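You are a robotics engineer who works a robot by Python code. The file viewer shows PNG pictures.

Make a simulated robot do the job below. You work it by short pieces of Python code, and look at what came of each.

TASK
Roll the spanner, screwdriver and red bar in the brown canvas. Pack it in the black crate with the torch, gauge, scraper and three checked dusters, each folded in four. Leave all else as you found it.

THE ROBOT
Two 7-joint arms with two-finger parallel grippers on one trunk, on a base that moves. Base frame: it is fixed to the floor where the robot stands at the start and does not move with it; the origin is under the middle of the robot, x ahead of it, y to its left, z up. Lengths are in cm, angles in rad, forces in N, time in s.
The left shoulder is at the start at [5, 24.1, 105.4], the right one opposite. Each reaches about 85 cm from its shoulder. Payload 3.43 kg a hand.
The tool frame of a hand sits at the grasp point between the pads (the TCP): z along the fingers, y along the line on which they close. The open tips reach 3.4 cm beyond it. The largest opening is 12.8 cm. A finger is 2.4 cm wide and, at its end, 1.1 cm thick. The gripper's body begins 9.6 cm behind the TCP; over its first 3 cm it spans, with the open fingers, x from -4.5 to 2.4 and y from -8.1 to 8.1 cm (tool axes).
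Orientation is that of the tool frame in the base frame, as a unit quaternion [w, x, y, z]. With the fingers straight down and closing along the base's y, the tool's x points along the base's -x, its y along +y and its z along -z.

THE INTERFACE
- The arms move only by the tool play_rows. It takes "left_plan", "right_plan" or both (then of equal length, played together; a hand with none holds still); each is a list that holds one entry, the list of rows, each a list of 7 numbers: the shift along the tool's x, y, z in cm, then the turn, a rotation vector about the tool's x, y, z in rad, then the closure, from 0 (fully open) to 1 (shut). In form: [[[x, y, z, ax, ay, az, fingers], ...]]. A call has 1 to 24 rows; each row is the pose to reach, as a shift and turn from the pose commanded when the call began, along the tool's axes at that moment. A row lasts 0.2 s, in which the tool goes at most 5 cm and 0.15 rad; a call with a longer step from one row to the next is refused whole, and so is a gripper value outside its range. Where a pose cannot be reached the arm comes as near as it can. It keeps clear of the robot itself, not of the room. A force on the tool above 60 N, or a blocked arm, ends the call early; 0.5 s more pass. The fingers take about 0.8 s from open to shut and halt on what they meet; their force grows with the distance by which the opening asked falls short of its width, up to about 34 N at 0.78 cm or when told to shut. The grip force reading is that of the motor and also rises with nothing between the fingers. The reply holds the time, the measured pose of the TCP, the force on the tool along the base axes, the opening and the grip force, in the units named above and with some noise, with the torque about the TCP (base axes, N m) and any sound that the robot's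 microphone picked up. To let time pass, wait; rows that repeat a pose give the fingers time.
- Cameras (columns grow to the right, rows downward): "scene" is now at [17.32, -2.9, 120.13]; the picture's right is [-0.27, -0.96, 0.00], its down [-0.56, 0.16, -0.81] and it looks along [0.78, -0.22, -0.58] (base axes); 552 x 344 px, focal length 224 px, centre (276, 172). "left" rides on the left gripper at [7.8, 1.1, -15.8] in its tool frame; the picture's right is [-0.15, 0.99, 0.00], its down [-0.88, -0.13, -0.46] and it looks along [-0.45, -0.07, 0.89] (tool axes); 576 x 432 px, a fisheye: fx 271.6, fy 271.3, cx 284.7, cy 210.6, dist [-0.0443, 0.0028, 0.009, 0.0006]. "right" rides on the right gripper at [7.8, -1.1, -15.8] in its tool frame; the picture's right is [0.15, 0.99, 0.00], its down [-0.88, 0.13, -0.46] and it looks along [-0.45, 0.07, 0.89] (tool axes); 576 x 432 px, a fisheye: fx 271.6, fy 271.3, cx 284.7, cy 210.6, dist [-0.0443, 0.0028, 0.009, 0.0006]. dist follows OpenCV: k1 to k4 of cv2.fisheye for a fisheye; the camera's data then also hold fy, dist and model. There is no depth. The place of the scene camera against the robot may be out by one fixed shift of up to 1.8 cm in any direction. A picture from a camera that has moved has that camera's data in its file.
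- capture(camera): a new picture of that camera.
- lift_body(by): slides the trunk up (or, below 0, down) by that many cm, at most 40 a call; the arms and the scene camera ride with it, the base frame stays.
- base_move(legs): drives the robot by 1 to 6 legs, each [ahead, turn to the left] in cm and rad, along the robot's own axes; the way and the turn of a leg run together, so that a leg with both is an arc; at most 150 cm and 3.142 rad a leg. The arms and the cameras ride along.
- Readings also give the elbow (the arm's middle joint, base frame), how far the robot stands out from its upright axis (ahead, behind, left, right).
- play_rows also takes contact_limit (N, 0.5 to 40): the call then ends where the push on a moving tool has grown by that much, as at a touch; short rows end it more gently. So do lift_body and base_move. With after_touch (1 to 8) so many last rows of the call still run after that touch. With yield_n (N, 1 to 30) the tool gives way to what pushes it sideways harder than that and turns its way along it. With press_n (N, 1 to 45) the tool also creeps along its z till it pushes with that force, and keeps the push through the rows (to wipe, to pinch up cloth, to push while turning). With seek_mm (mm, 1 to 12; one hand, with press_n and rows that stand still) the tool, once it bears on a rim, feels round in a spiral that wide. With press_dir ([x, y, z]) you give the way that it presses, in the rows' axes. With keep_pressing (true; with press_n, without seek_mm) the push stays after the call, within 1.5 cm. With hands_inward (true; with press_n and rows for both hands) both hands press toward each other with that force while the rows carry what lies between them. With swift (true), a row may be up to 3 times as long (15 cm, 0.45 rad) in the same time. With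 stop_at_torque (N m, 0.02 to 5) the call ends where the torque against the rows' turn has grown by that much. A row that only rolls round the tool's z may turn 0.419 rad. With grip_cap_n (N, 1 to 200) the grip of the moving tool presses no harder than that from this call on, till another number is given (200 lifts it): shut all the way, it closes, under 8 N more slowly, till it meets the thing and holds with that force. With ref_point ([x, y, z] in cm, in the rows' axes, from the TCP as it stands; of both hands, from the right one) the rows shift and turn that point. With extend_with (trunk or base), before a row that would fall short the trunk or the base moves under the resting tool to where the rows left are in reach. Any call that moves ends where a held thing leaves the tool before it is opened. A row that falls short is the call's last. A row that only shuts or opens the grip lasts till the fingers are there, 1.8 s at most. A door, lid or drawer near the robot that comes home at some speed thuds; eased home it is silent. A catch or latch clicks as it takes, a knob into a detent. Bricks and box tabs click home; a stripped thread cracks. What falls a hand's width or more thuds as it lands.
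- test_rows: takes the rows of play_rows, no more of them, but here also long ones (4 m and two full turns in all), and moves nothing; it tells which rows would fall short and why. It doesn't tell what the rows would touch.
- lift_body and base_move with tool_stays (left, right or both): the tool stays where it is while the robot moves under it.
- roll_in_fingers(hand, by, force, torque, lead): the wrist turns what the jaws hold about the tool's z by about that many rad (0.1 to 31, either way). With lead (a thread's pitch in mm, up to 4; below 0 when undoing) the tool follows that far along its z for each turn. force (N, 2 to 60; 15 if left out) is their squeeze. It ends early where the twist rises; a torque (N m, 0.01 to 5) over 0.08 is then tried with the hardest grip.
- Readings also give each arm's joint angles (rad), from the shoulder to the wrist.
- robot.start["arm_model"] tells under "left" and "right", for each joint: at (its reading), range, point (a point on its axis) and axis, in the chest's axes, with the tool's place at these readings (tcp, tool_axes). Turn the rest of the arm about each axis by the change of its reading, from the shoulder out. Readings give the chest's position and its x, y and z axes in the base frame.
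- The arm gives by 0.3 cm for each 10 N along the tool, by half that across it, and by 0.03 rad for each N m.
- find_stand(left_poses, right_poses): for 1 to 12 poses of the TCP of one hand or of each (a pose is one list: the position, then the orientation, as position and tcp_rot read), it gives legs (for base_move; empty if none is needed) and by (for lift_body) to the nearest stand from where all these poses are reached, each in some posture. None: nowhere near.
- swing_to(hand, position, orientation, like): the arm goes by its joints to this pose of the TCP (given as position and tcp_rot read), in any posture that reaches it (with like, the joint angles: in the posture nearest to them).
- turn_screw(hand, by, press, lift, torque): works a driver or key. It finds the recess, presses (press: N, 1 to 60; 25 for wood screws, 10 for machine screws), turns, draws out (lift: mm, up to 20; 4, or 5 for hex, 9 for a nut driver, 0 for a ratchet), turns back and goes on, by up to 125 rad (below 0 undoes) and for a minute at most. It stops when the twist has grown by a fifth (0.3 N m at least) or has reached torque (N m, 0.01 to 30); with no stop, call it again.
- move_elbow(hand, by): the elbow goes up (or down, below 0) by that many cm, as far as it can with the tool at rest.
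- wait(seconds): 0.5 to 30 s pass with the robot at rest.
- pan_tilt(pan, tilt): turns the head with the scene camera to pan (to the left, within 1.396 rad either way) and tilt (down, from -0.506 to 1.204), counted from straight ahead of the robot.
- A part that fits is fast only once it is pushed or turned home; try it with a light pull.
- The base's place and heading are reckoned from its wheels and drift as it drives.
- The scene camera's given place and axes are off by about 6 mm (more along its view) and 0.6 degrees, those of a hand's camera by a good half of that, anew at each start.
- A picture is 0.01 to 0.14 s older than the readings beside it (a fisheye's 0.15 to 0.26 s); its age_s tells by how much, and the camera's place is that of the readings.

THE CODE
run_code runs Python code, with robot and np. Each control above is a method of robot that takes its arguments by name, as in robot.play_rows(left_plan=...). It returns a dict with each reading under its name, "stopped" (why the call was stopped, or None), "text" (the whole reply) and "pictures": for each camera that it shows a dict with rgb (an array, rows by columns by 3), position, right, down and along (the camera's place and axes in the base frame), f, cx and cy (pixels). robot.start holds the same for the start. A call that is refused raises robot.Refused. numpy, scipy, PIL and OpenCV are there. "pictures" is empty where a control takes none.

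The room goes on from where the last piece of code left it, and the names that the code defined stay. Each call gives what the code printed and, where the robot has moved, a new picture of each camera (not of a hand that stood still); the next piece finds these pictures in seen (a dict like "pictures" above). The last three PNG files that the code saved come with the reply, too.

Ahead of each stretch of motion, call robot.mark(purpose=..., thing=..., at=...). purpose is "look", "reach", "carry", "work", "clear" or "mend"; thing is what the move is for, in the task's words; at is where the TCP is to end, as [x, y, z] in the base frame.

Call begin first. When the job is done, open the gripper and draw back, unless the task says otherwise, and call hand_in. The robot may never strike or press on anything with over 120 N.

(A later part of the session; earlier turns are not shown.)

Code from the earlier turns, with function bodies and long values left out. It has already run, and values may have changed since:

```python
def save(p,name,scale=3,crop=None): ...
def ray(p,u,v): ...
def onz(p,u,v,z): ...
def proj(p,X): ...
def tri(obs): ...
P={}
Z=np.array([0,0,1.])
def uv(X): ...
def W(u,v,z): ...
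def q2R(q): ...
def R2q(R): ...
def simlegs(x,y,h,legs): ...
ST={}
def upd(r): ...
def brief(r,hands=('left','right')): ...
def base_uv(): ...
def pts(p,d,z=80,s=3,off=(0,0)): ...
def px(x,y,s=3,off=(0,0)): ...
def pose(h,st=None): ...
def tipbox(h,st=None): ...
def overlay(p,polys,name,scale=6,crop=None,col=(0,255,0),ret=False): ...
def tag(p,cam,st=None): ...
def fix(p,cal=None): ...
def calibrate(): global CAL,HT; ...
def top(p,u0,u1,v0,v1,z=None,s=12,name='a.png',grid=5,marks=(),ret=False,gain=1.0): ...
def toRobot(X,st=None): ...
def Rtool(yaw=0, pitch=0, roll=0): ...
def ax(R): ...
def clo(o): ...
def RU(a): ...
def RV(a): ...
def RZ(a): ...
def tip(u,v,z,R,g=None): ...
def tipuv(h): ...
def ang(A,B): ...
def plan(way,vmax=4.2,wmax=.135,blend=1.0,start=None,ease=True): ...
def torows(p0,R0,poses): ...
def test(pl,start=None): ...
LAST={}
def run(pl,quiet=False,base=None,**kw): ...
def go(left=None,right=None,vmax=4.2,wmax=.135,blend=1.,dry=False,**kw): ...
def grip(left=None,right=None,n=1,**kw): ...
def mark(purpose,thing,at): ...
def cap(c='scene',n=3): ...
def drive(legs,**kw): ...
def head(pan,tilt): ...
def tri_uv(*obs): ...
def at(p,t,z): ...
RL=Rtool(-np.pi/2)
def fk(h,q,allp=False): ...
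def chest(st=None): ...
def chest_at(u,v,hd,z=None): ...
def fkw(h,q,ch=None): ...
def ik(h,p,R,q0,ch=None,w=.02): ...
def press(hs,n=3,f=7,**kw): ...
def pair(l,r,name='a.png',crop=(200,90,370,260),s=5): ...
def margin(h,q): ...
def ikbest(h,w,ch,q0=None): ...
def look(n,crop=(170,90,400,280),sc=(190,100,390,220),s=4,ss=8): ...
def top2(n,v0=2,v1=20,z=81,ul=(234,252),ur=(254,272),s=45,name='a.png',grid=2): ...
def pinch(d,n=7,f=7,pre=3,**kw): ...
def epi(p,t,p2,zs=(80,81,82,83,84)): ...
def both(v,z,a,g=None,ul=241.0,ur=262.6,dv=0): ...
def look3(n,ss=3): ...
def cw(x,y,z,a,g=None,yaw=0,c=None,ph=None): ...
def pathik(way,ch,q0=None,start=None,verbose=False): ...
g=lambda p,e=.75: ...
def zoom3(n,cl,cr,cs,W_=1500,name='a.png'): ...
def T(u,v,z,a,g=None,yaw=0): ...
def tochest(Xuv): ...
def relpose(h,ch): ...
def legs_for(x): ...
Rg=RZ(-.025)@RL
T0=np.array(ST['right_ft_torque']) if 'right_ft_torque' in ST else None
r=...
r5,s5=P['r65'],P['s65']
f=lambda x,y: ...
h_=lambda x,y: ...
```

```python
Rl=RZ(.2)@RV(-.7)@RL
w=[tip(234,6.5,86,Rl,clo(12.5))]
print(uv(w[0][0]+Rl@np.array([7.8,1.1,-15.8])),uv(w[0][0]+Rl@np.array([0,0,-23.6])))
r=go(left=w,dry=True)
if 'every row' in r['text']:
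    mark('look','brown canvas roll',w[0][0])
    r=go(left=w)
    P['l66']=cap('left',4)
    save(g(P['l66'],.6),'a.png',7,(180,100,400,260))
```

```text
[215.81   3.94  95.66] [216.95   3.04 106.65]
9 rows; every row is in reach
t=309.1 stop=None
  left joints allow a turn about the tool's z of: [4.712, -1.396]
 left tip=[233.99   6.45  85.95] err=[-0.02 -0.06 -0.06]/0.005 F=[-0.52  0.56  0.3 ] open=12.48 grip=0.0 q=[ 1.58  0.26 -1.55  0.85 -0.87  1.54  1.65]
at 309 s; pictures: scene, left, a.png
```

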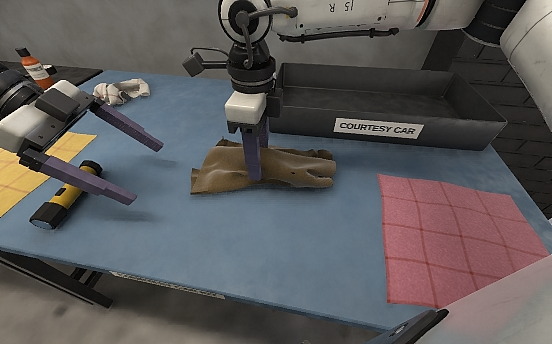

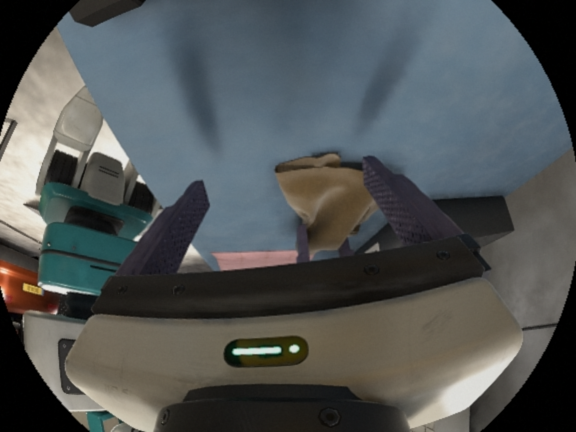

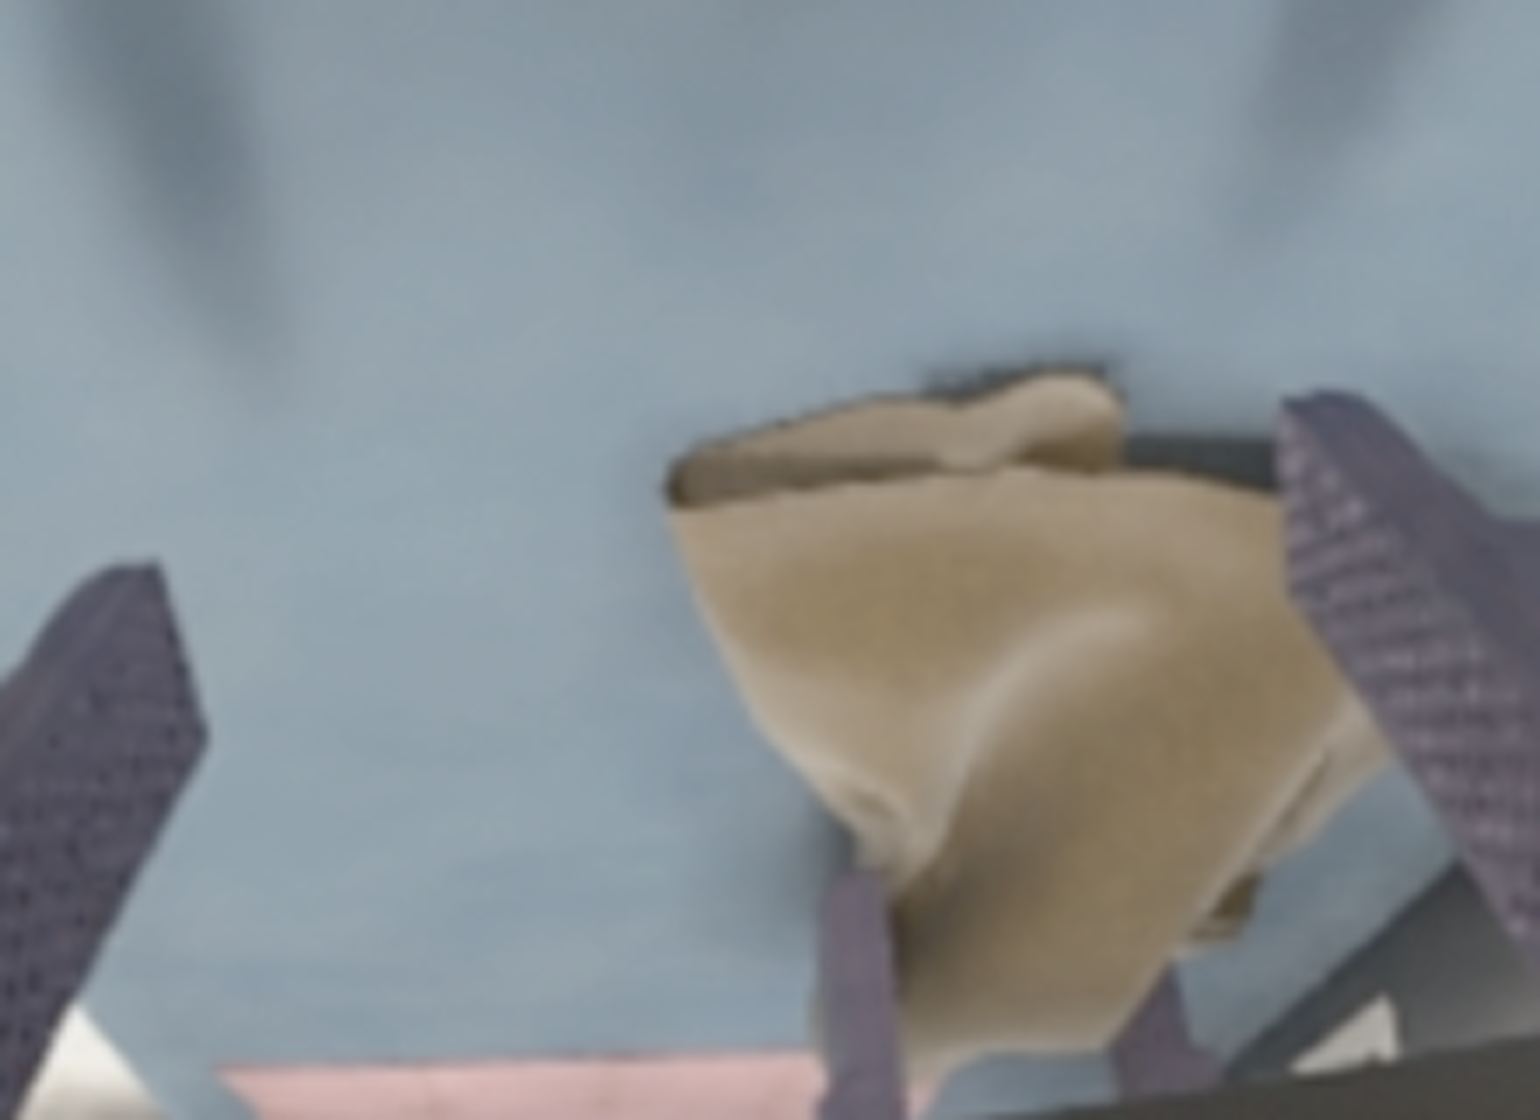

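```python
mark('mend','brown canvas roll',tip(253.5,13.9,87.5,Rg)[0])
p,R=pose('right')
r=run({'right':[(p,R,clo(7.5)),(p+Z*.3,R,clo(9.5)),(p+Z*1.5,R,clo(10.5)),(p+Z*3.2,R,clo(10.5)),(p+Z*4.4,R,clo(10.5))]})
P['r67']=cap('right',4);P['s67']=cap('scene',4);P['l67']=cap('left',4)
save(g(P['r67'],.7),'a.png',5,(170,0,450,290))
save(g(P['s67'],.7),'b.png',10,(180,125,345,205))
save(g(P['l67'],.6)[::-1,::-1],'c.png',9,(160,160,320,290))
```

```text
t=310.9 stop=None
  right joints allow a turn about the tool's z of: [3.142, -3.142]
 right tip=[253.52  13.9   87.53] err=[ 0.02 -0.05  0.06]/0.003 F=[-2.4  -2.78  0.8 ] open=10.48 grip=0.2 q=[ 1.95  0.74 -1.78  1.75 -1.29  1.57  0.15]
at 312 s; pictures: scene, right, a.png, b.png, c.png
```

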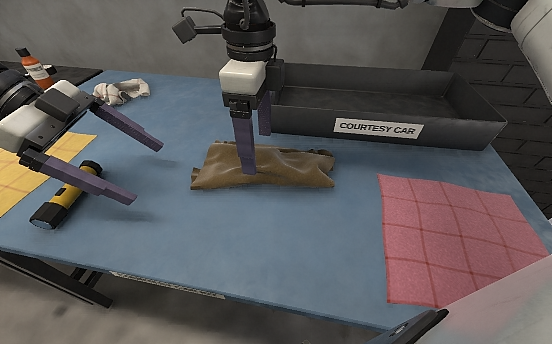

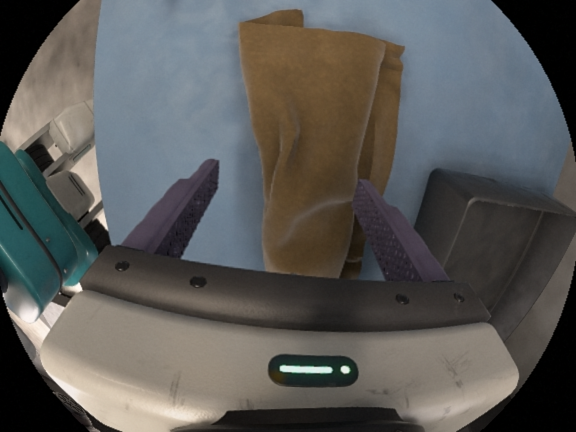

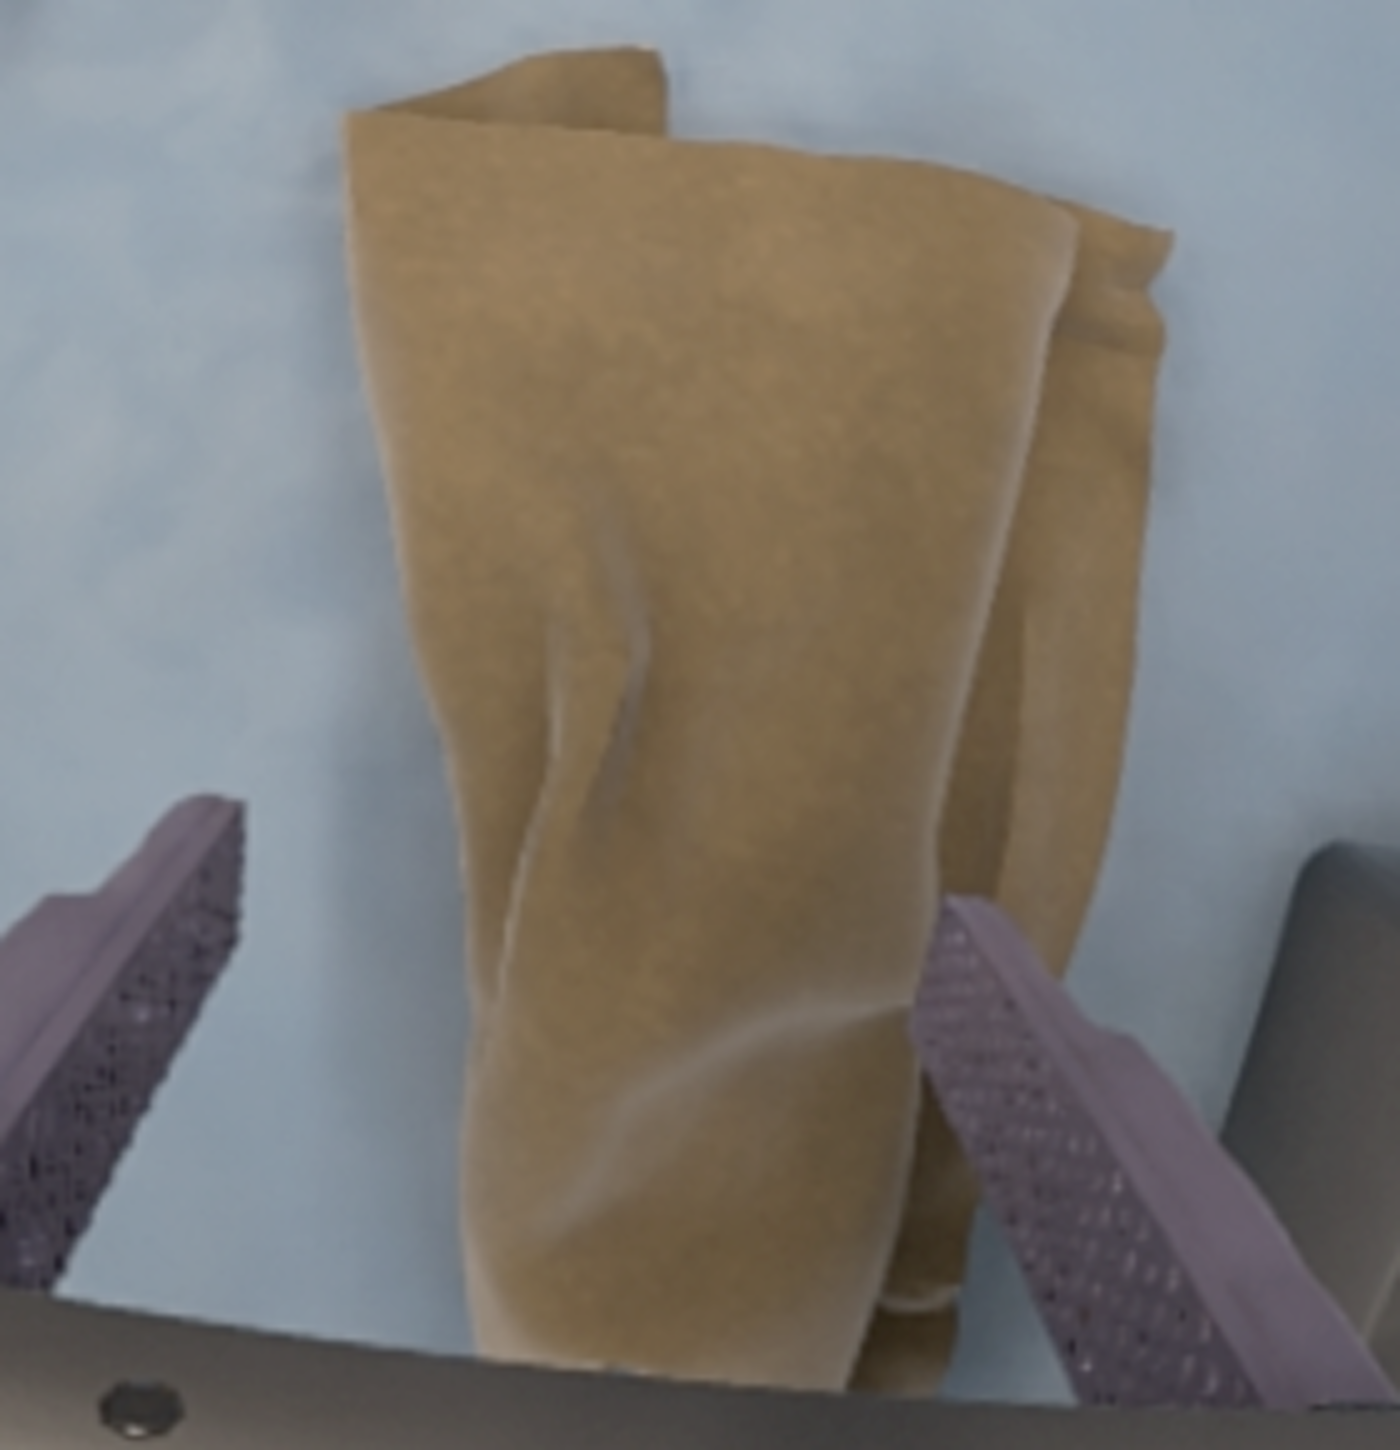

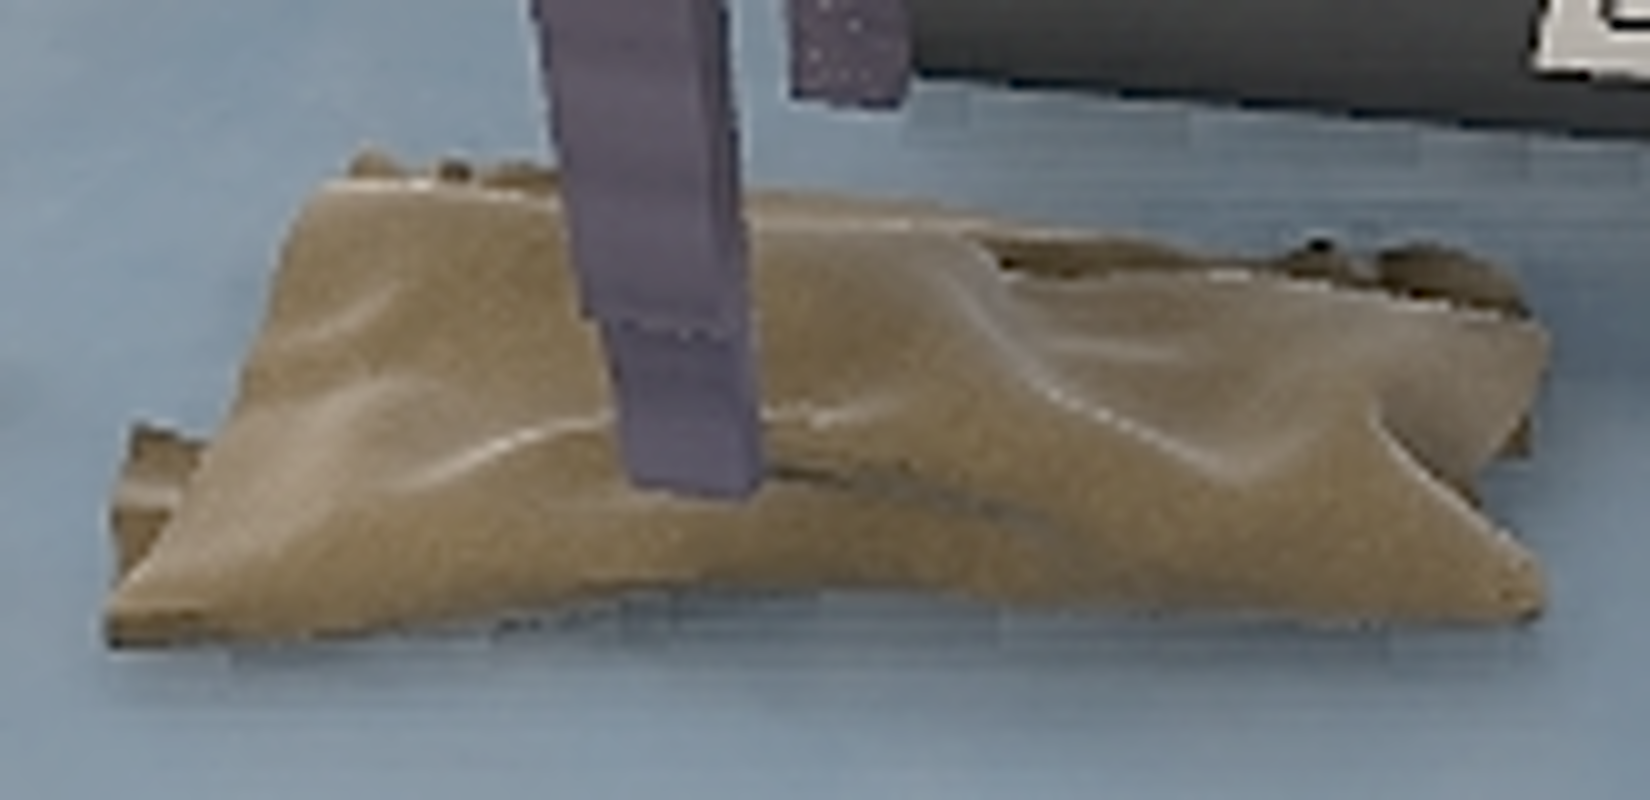

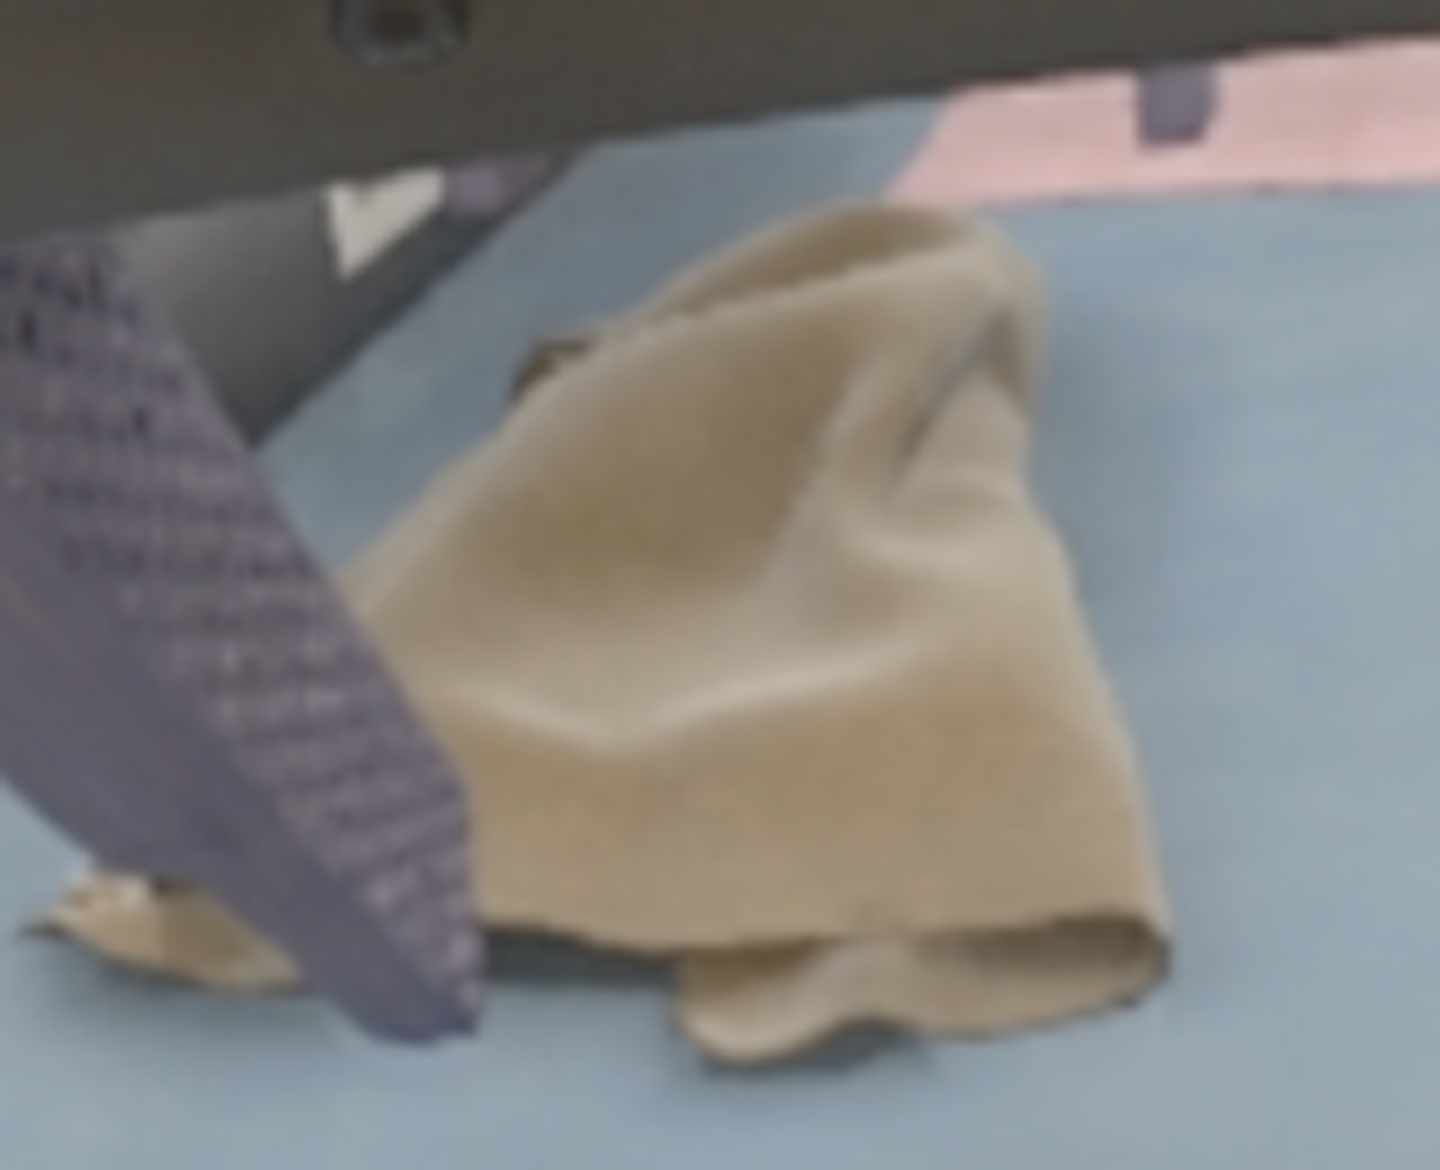

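```python
r7,s7,l7=P['r67'],P['s67'],P['l67']
fl=lambda x,y:(575-px(x,y,9,(160,160))[0],431-px(x,y,9,(160,160))[1])
print('near base',[at(s7,h_(*t),80.2) for t in((110,648),(350,635),(550,605),(750,585),(1000,597),(1250,612),(1530,618))])
print('inner fold right',at(s7,h_(1528,458),80.3))
print('nearleft',tri_uv((r7,f(345,113)),(s7,h_(104,620)),(l7,fl(1168,950))))
print('inner fold left',tri_uv((r7,f(660,52)),(s7,h_(133,425)),(l7,fl(678,1005))))
print('flap topleft',tri_uv((r7,f(1075,212)),(s7,h_(322,186))))
print('tail left',tri_uv((r7,f(1172,232)),(l7,fl(18,932))))
print('ridge1',tri_uv((r7,f(555,720)),(s7,h_(560,425))))
print('diag crease far',tri_uv((r7,f(912,1000)),(s7,h_(990,262))))
print('diag crease near',tri_uv((r7,f(540,1230)),(s7,h_(1245,472))))
# plane sweep photo-consistency is weak on plain cloth; show silhouette ray heights instead
for t in((880,205),(1000,245),(1045,290)):
    print([at(l7,fl(*t),z) for z in(83,84,85,86)])
top(r7,236,274,4,30,s=38,z=81,grid=2,name='c.png',gain=1.4)
top(s7,236,274,4,30,s=38,z=84,grid=2,name='a.png',gain=1.4)
```

```text
near base [array([240.95,   8.24,  80.2 ]), array([245.7 ,   9.44,  80.2 ]), array([249.53,  10.97,  80.2 ]), array([253.54,  12.26,  80.2 ]), array([258.81,  12.86,  80.2 ]), array([264.05,  13.38,  80.2 ]), array([269.84,  14.25,  80.2 ])]
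inner fold right [269.77  18.92  80.3 ]
nearleft (array([240.61,   8.06,  80.64]), array([0.3 , 0.51, 0.3 ]))
inner fold left (array([238.92,  13.59,  80.92]), array([0.24, 0.3 , 0.1 ]))
flap topleft (array([240.7 ,  21.28,  82.01]), array([0.14, 0.14]))
tail left (array([240.15,  23.65,  81.08]), array([0.04, 0.04]))
ridge1 (array([250.61,  12.55,  84.65]), array([0.8, 0.8]))
diag crease far (array([256.96,  21.02,  82.09]), array([0.3, 0.3]))
diag crease near (array([263.15,  14.19,  82.9 ]), array([0.59, 0.59]))
[array([267.64,  16.53,  83.  ]), array([263.63,  15.58,  84.  ]), array([259.63,  14.62,  85.  ]), array([255.63,  13.66,  86.  ])]
[array([263.38,  13.13,  83.  ]), array([259.71,  12.44,  84.  ]), array([256.03,  11.74,  85.  ]), array([252.36,  11.05,  86.  ])]
[array([259.86,  11.71,  83.  ]), array([256.46,  11.13,  84.  ]), array([253.06,  10.54,  85.  ]), array([249.65,   9.96,  86.  ])]
at 312 s; pictures: c.png, a.png
```

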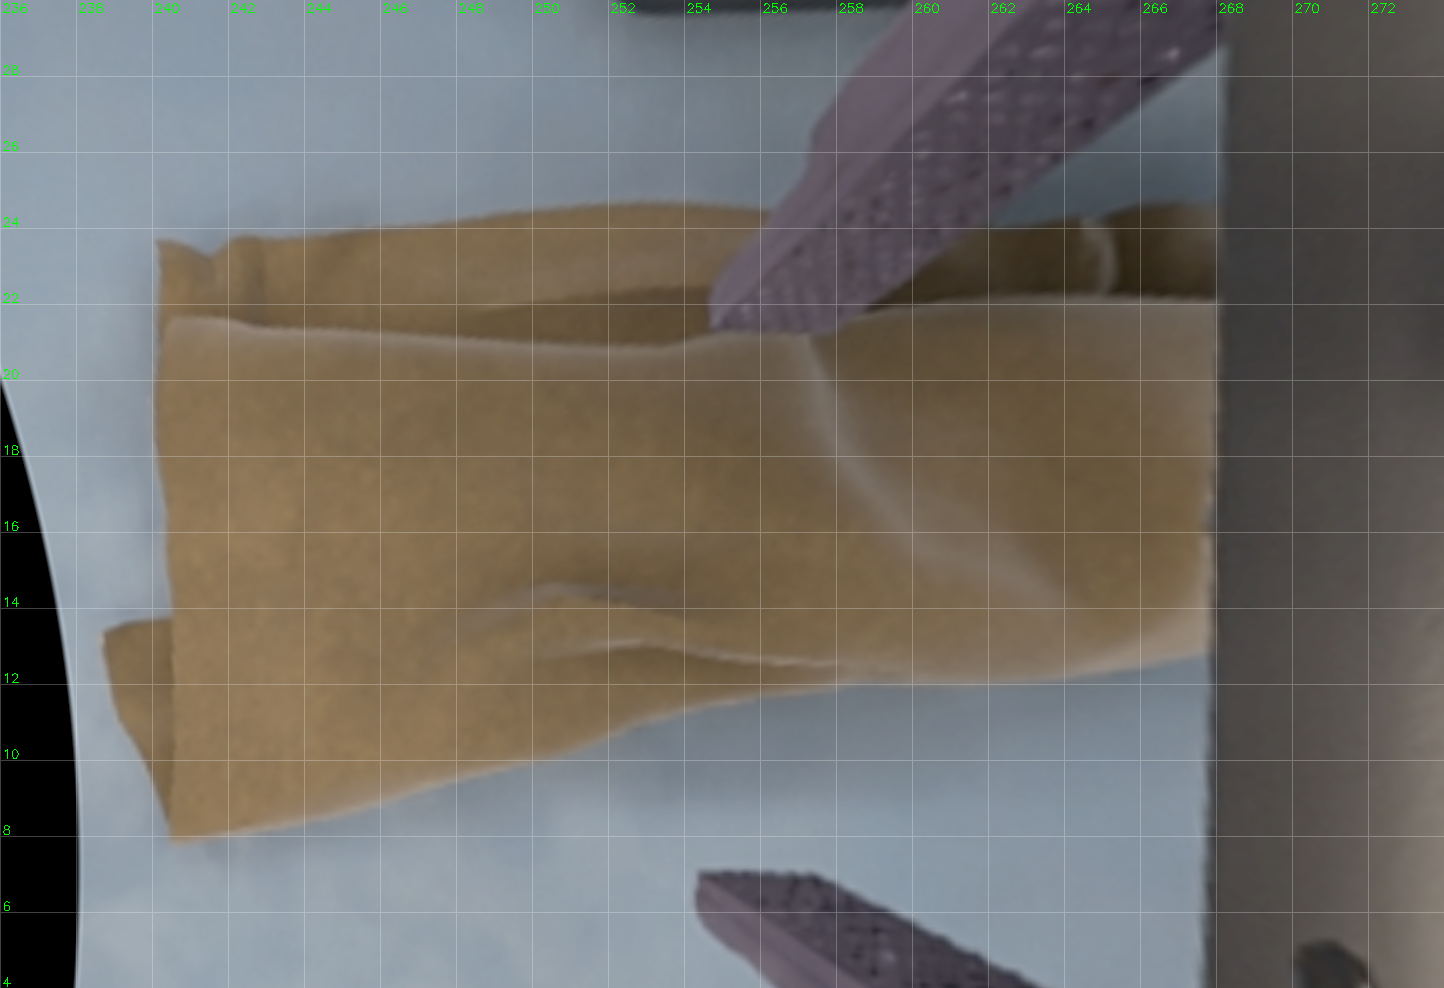

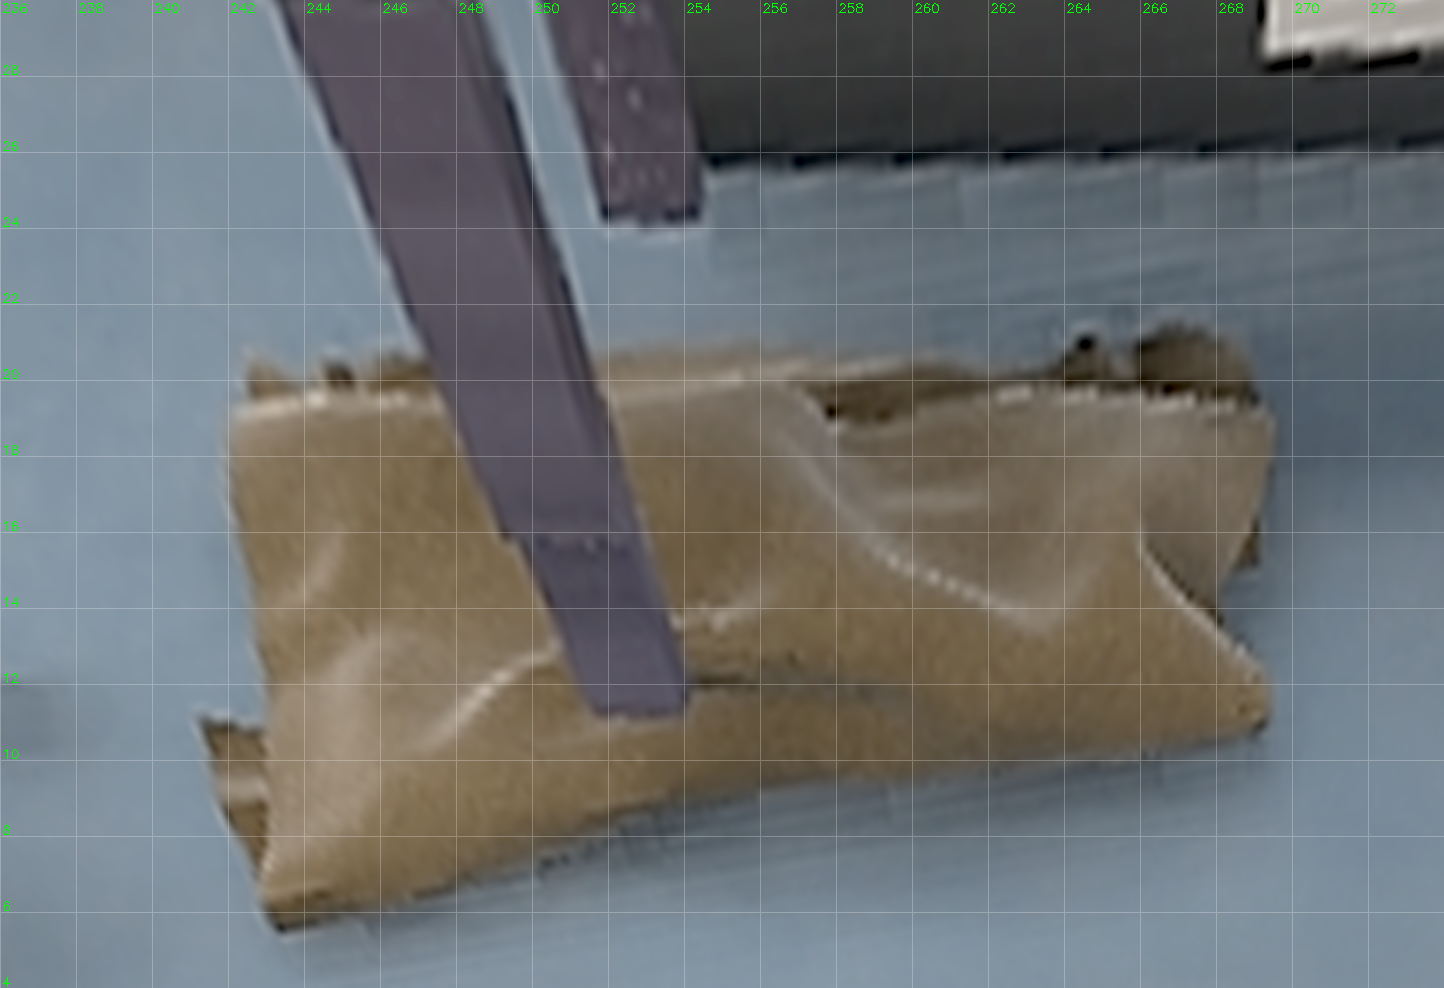

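```python
Rg=RZ(.19)@RL
mark('mend','brown canvas roll',tip(253.5,13.9,80.5,Rg)[0])
r=go(right=[tip(253.5,13.9,85.5,Rg,clo(8.6)),tip(253.5,13.9,80.5,Rg,clo(8.4))],vmax=2,contact_limit=14)
if not r['stopped']:
    p,R=pose('right')
    r=run({'right':[(p+Z*.02*(i%2),R,clo(o)) for i,o in enumerate((7.6,6.8,6,5.3,4.6,4,3.5,3.5,3.5))]},grip_cap_n=34)
    print(ST['right_wrist_torque'])
P['r68']=cap('right',1);P['s68']=cap('scene',2);P['l68']=cap('left',1)
save(g(P['r68'],.7),'a.png',4,(170,0,450,290))
save(g(P['s68'],.7),'b.png',10,(180,125,345,205))
save(g(P['l68'],.6)[::-1,::-1],'c.png',8,(160,160,320,290))
```

```text
t=315.0 stop=stopped in row 5 (right hand): the force on the tool changed by as much as was asked; the commanded pose now lies on the row's line, as far along as the tool got
  right joints allow a turn about the tool's z of: [3.316, -2.967]
  stopped in row 5 (right hand): the force on the tool changed by as much as was asked; the commanded pose now lies on the row's line, as far along as the tool got
 right tip=[253.4   13.97  83.18] err=[-0.09  0.05  2.68]/0.008 F=[-0.8  -0.72  5.  ] open=8.56 grip=0.5 q=[ 1.86  0.75 -1.79  1.79 -1.38  1.5  -0.04]
at 315 s; pictures: scene, right, a.png, b.png, c.png
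```

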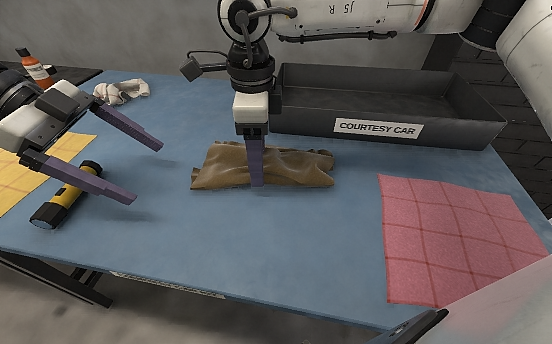

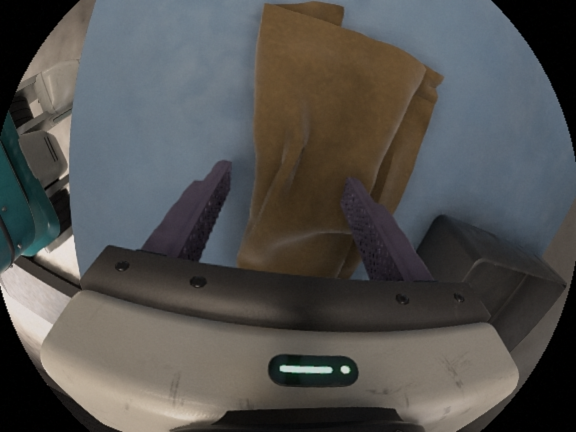

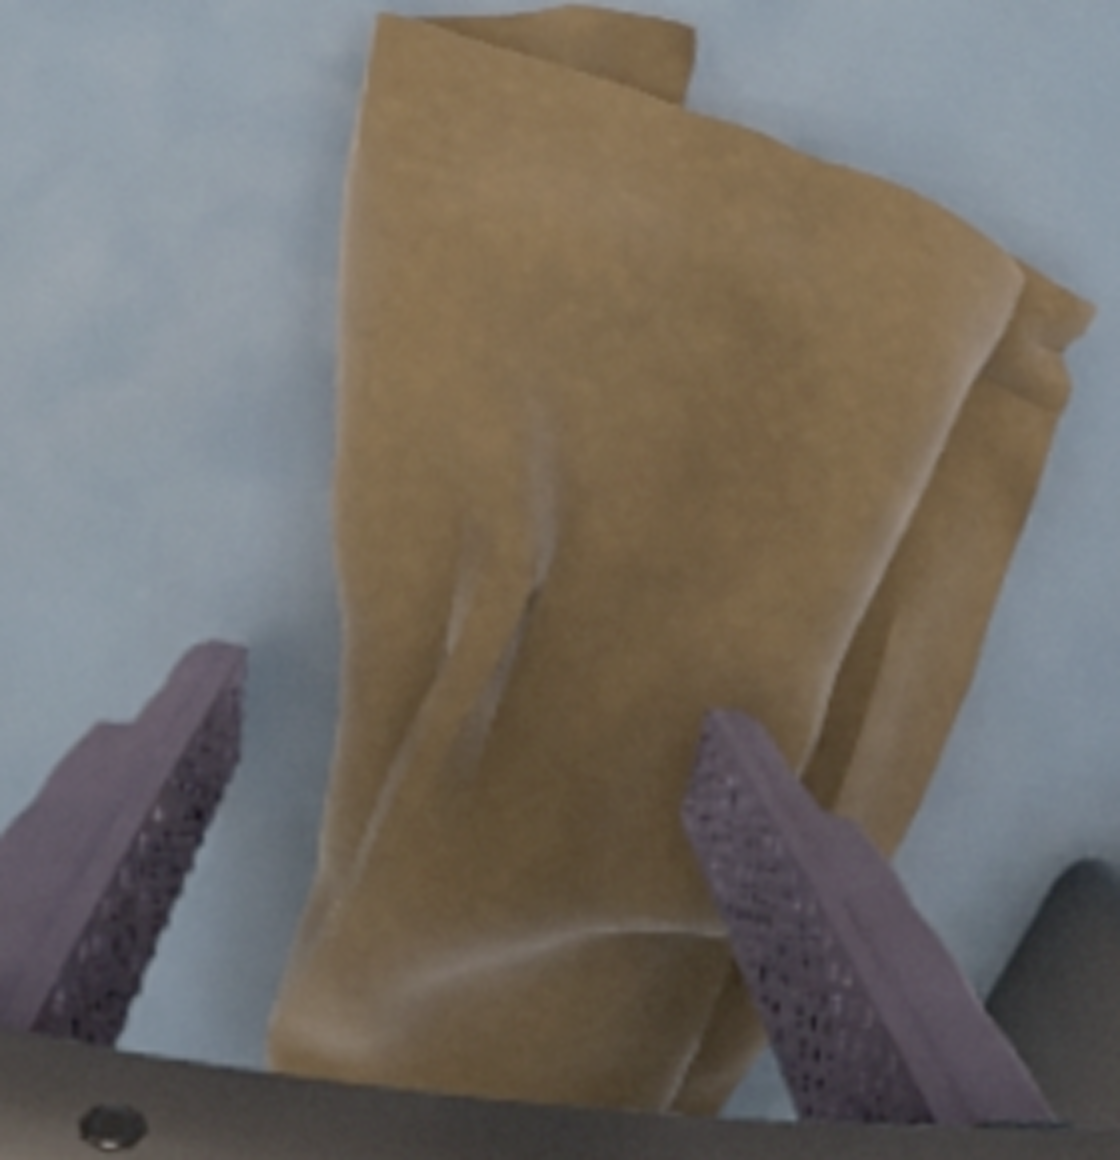

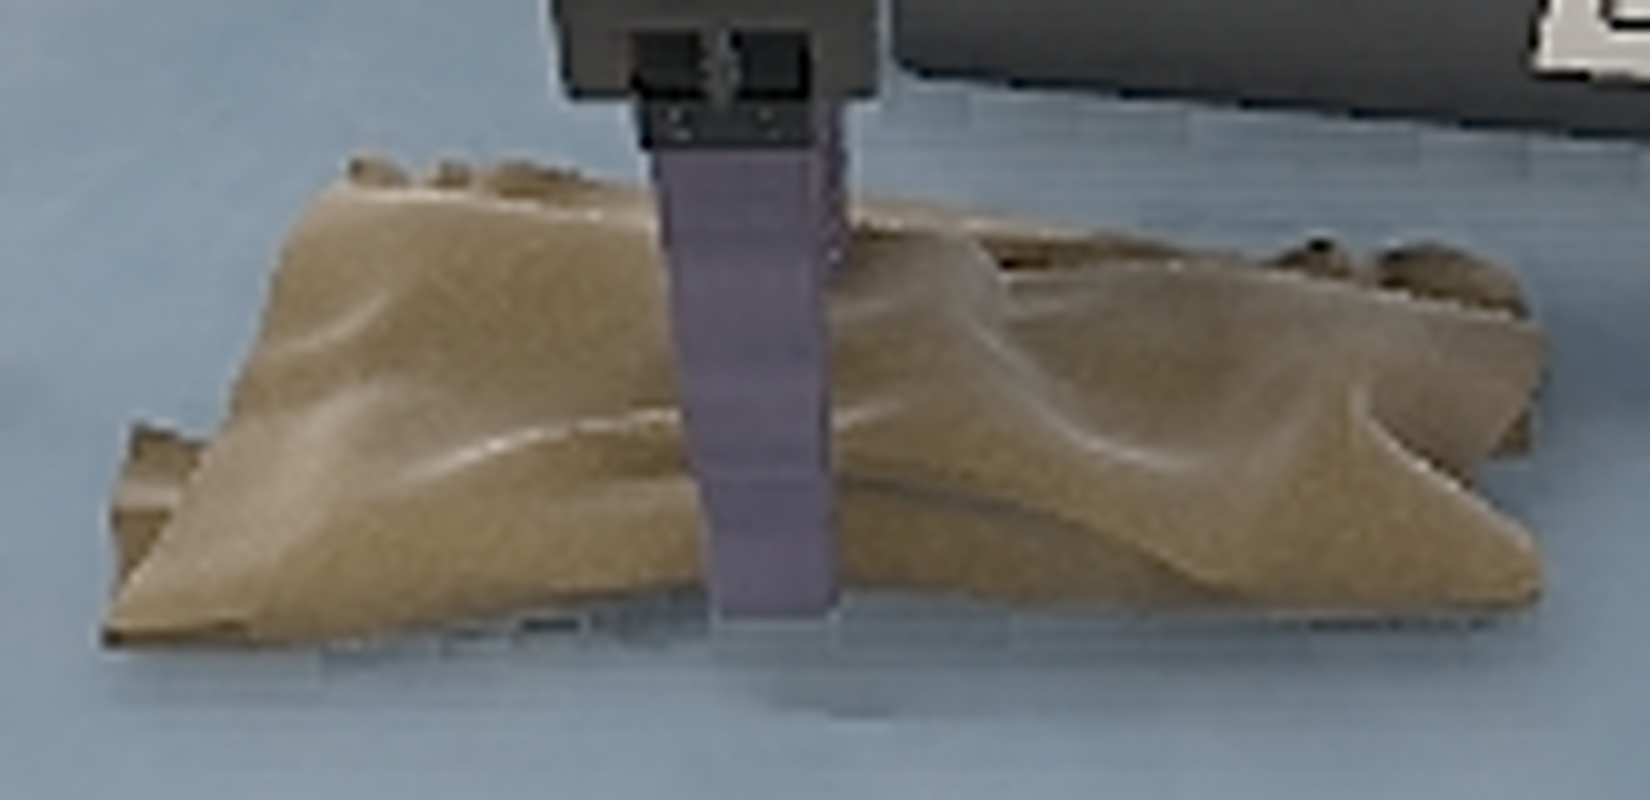

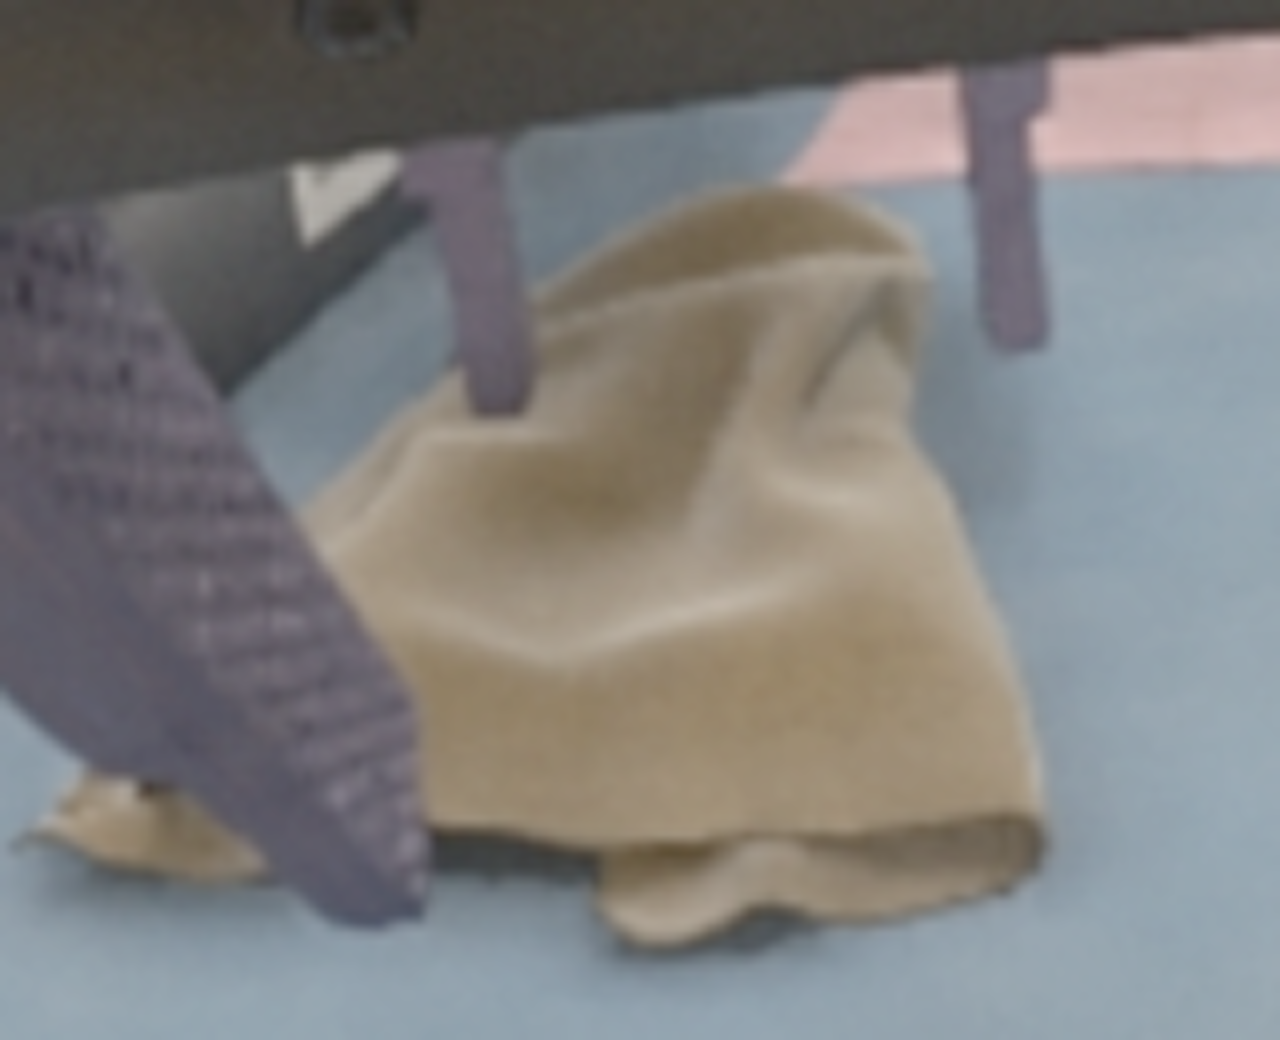

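```python
mark('mend','brown canvas',T(264.5,23.8,84,0)[0])
r=go(left=[T(232,10,90,0,clo(3.2),yaw=.9)],right=[T(256,16,90,0,clo(5),yaw=1.2)],quiet=True)
r=drive([[0,-.57]],tool_stays='both')
head(0.05,.85)
Lw=[T(243.6,23.3,84,0,clo(3.2))];Rw=[T(264.5,23.8,84.5,0,clo(3.2))]
r=go(left=Lw,right=Rw,dry=True)
if 'every row' in r['text']:
    r=go(left=Lw,right=Rw,wmax=.145)
    look3(69)
    top2(69,v0=14,v1=30,z=80.6,ul=(235,253),ur=(255,273),name='c.png')
```

```text
t=323.1 stop=None
base [268.3  -33.84   1.72] [58.0, 28.0, 54.0, 30.0]
11 rows; every row is in reach
t=326.9 stop=None
  left joints allow a turn about the tool's z of: [3.491, -2.618]
  right joints allow a turn about the tool's z of: [2.094, -3.84]
 left tip=[243.58  23.34  83.99] err=[-0.01  0.03 -0.01]/0.006 F=[0.84 0.62 0.1 ] open=3.20 grip=0.0 q=[ 1.76  0.32 -1.75  0.96 -1.36  1.57  0.48]
 right tip=[264.49  23.77  84.52] err=[ 0.01 -0.02  0.02]/0.006 F=[-3.4  -0.59  2.5 ] open=3.16 grip=0.1 q=[ 1.8   0.1  -1.8   0.93 -1.26  1.54  0.96]
at 327 s; pictures: scene, right, left, b.png, a.png, c.png
```

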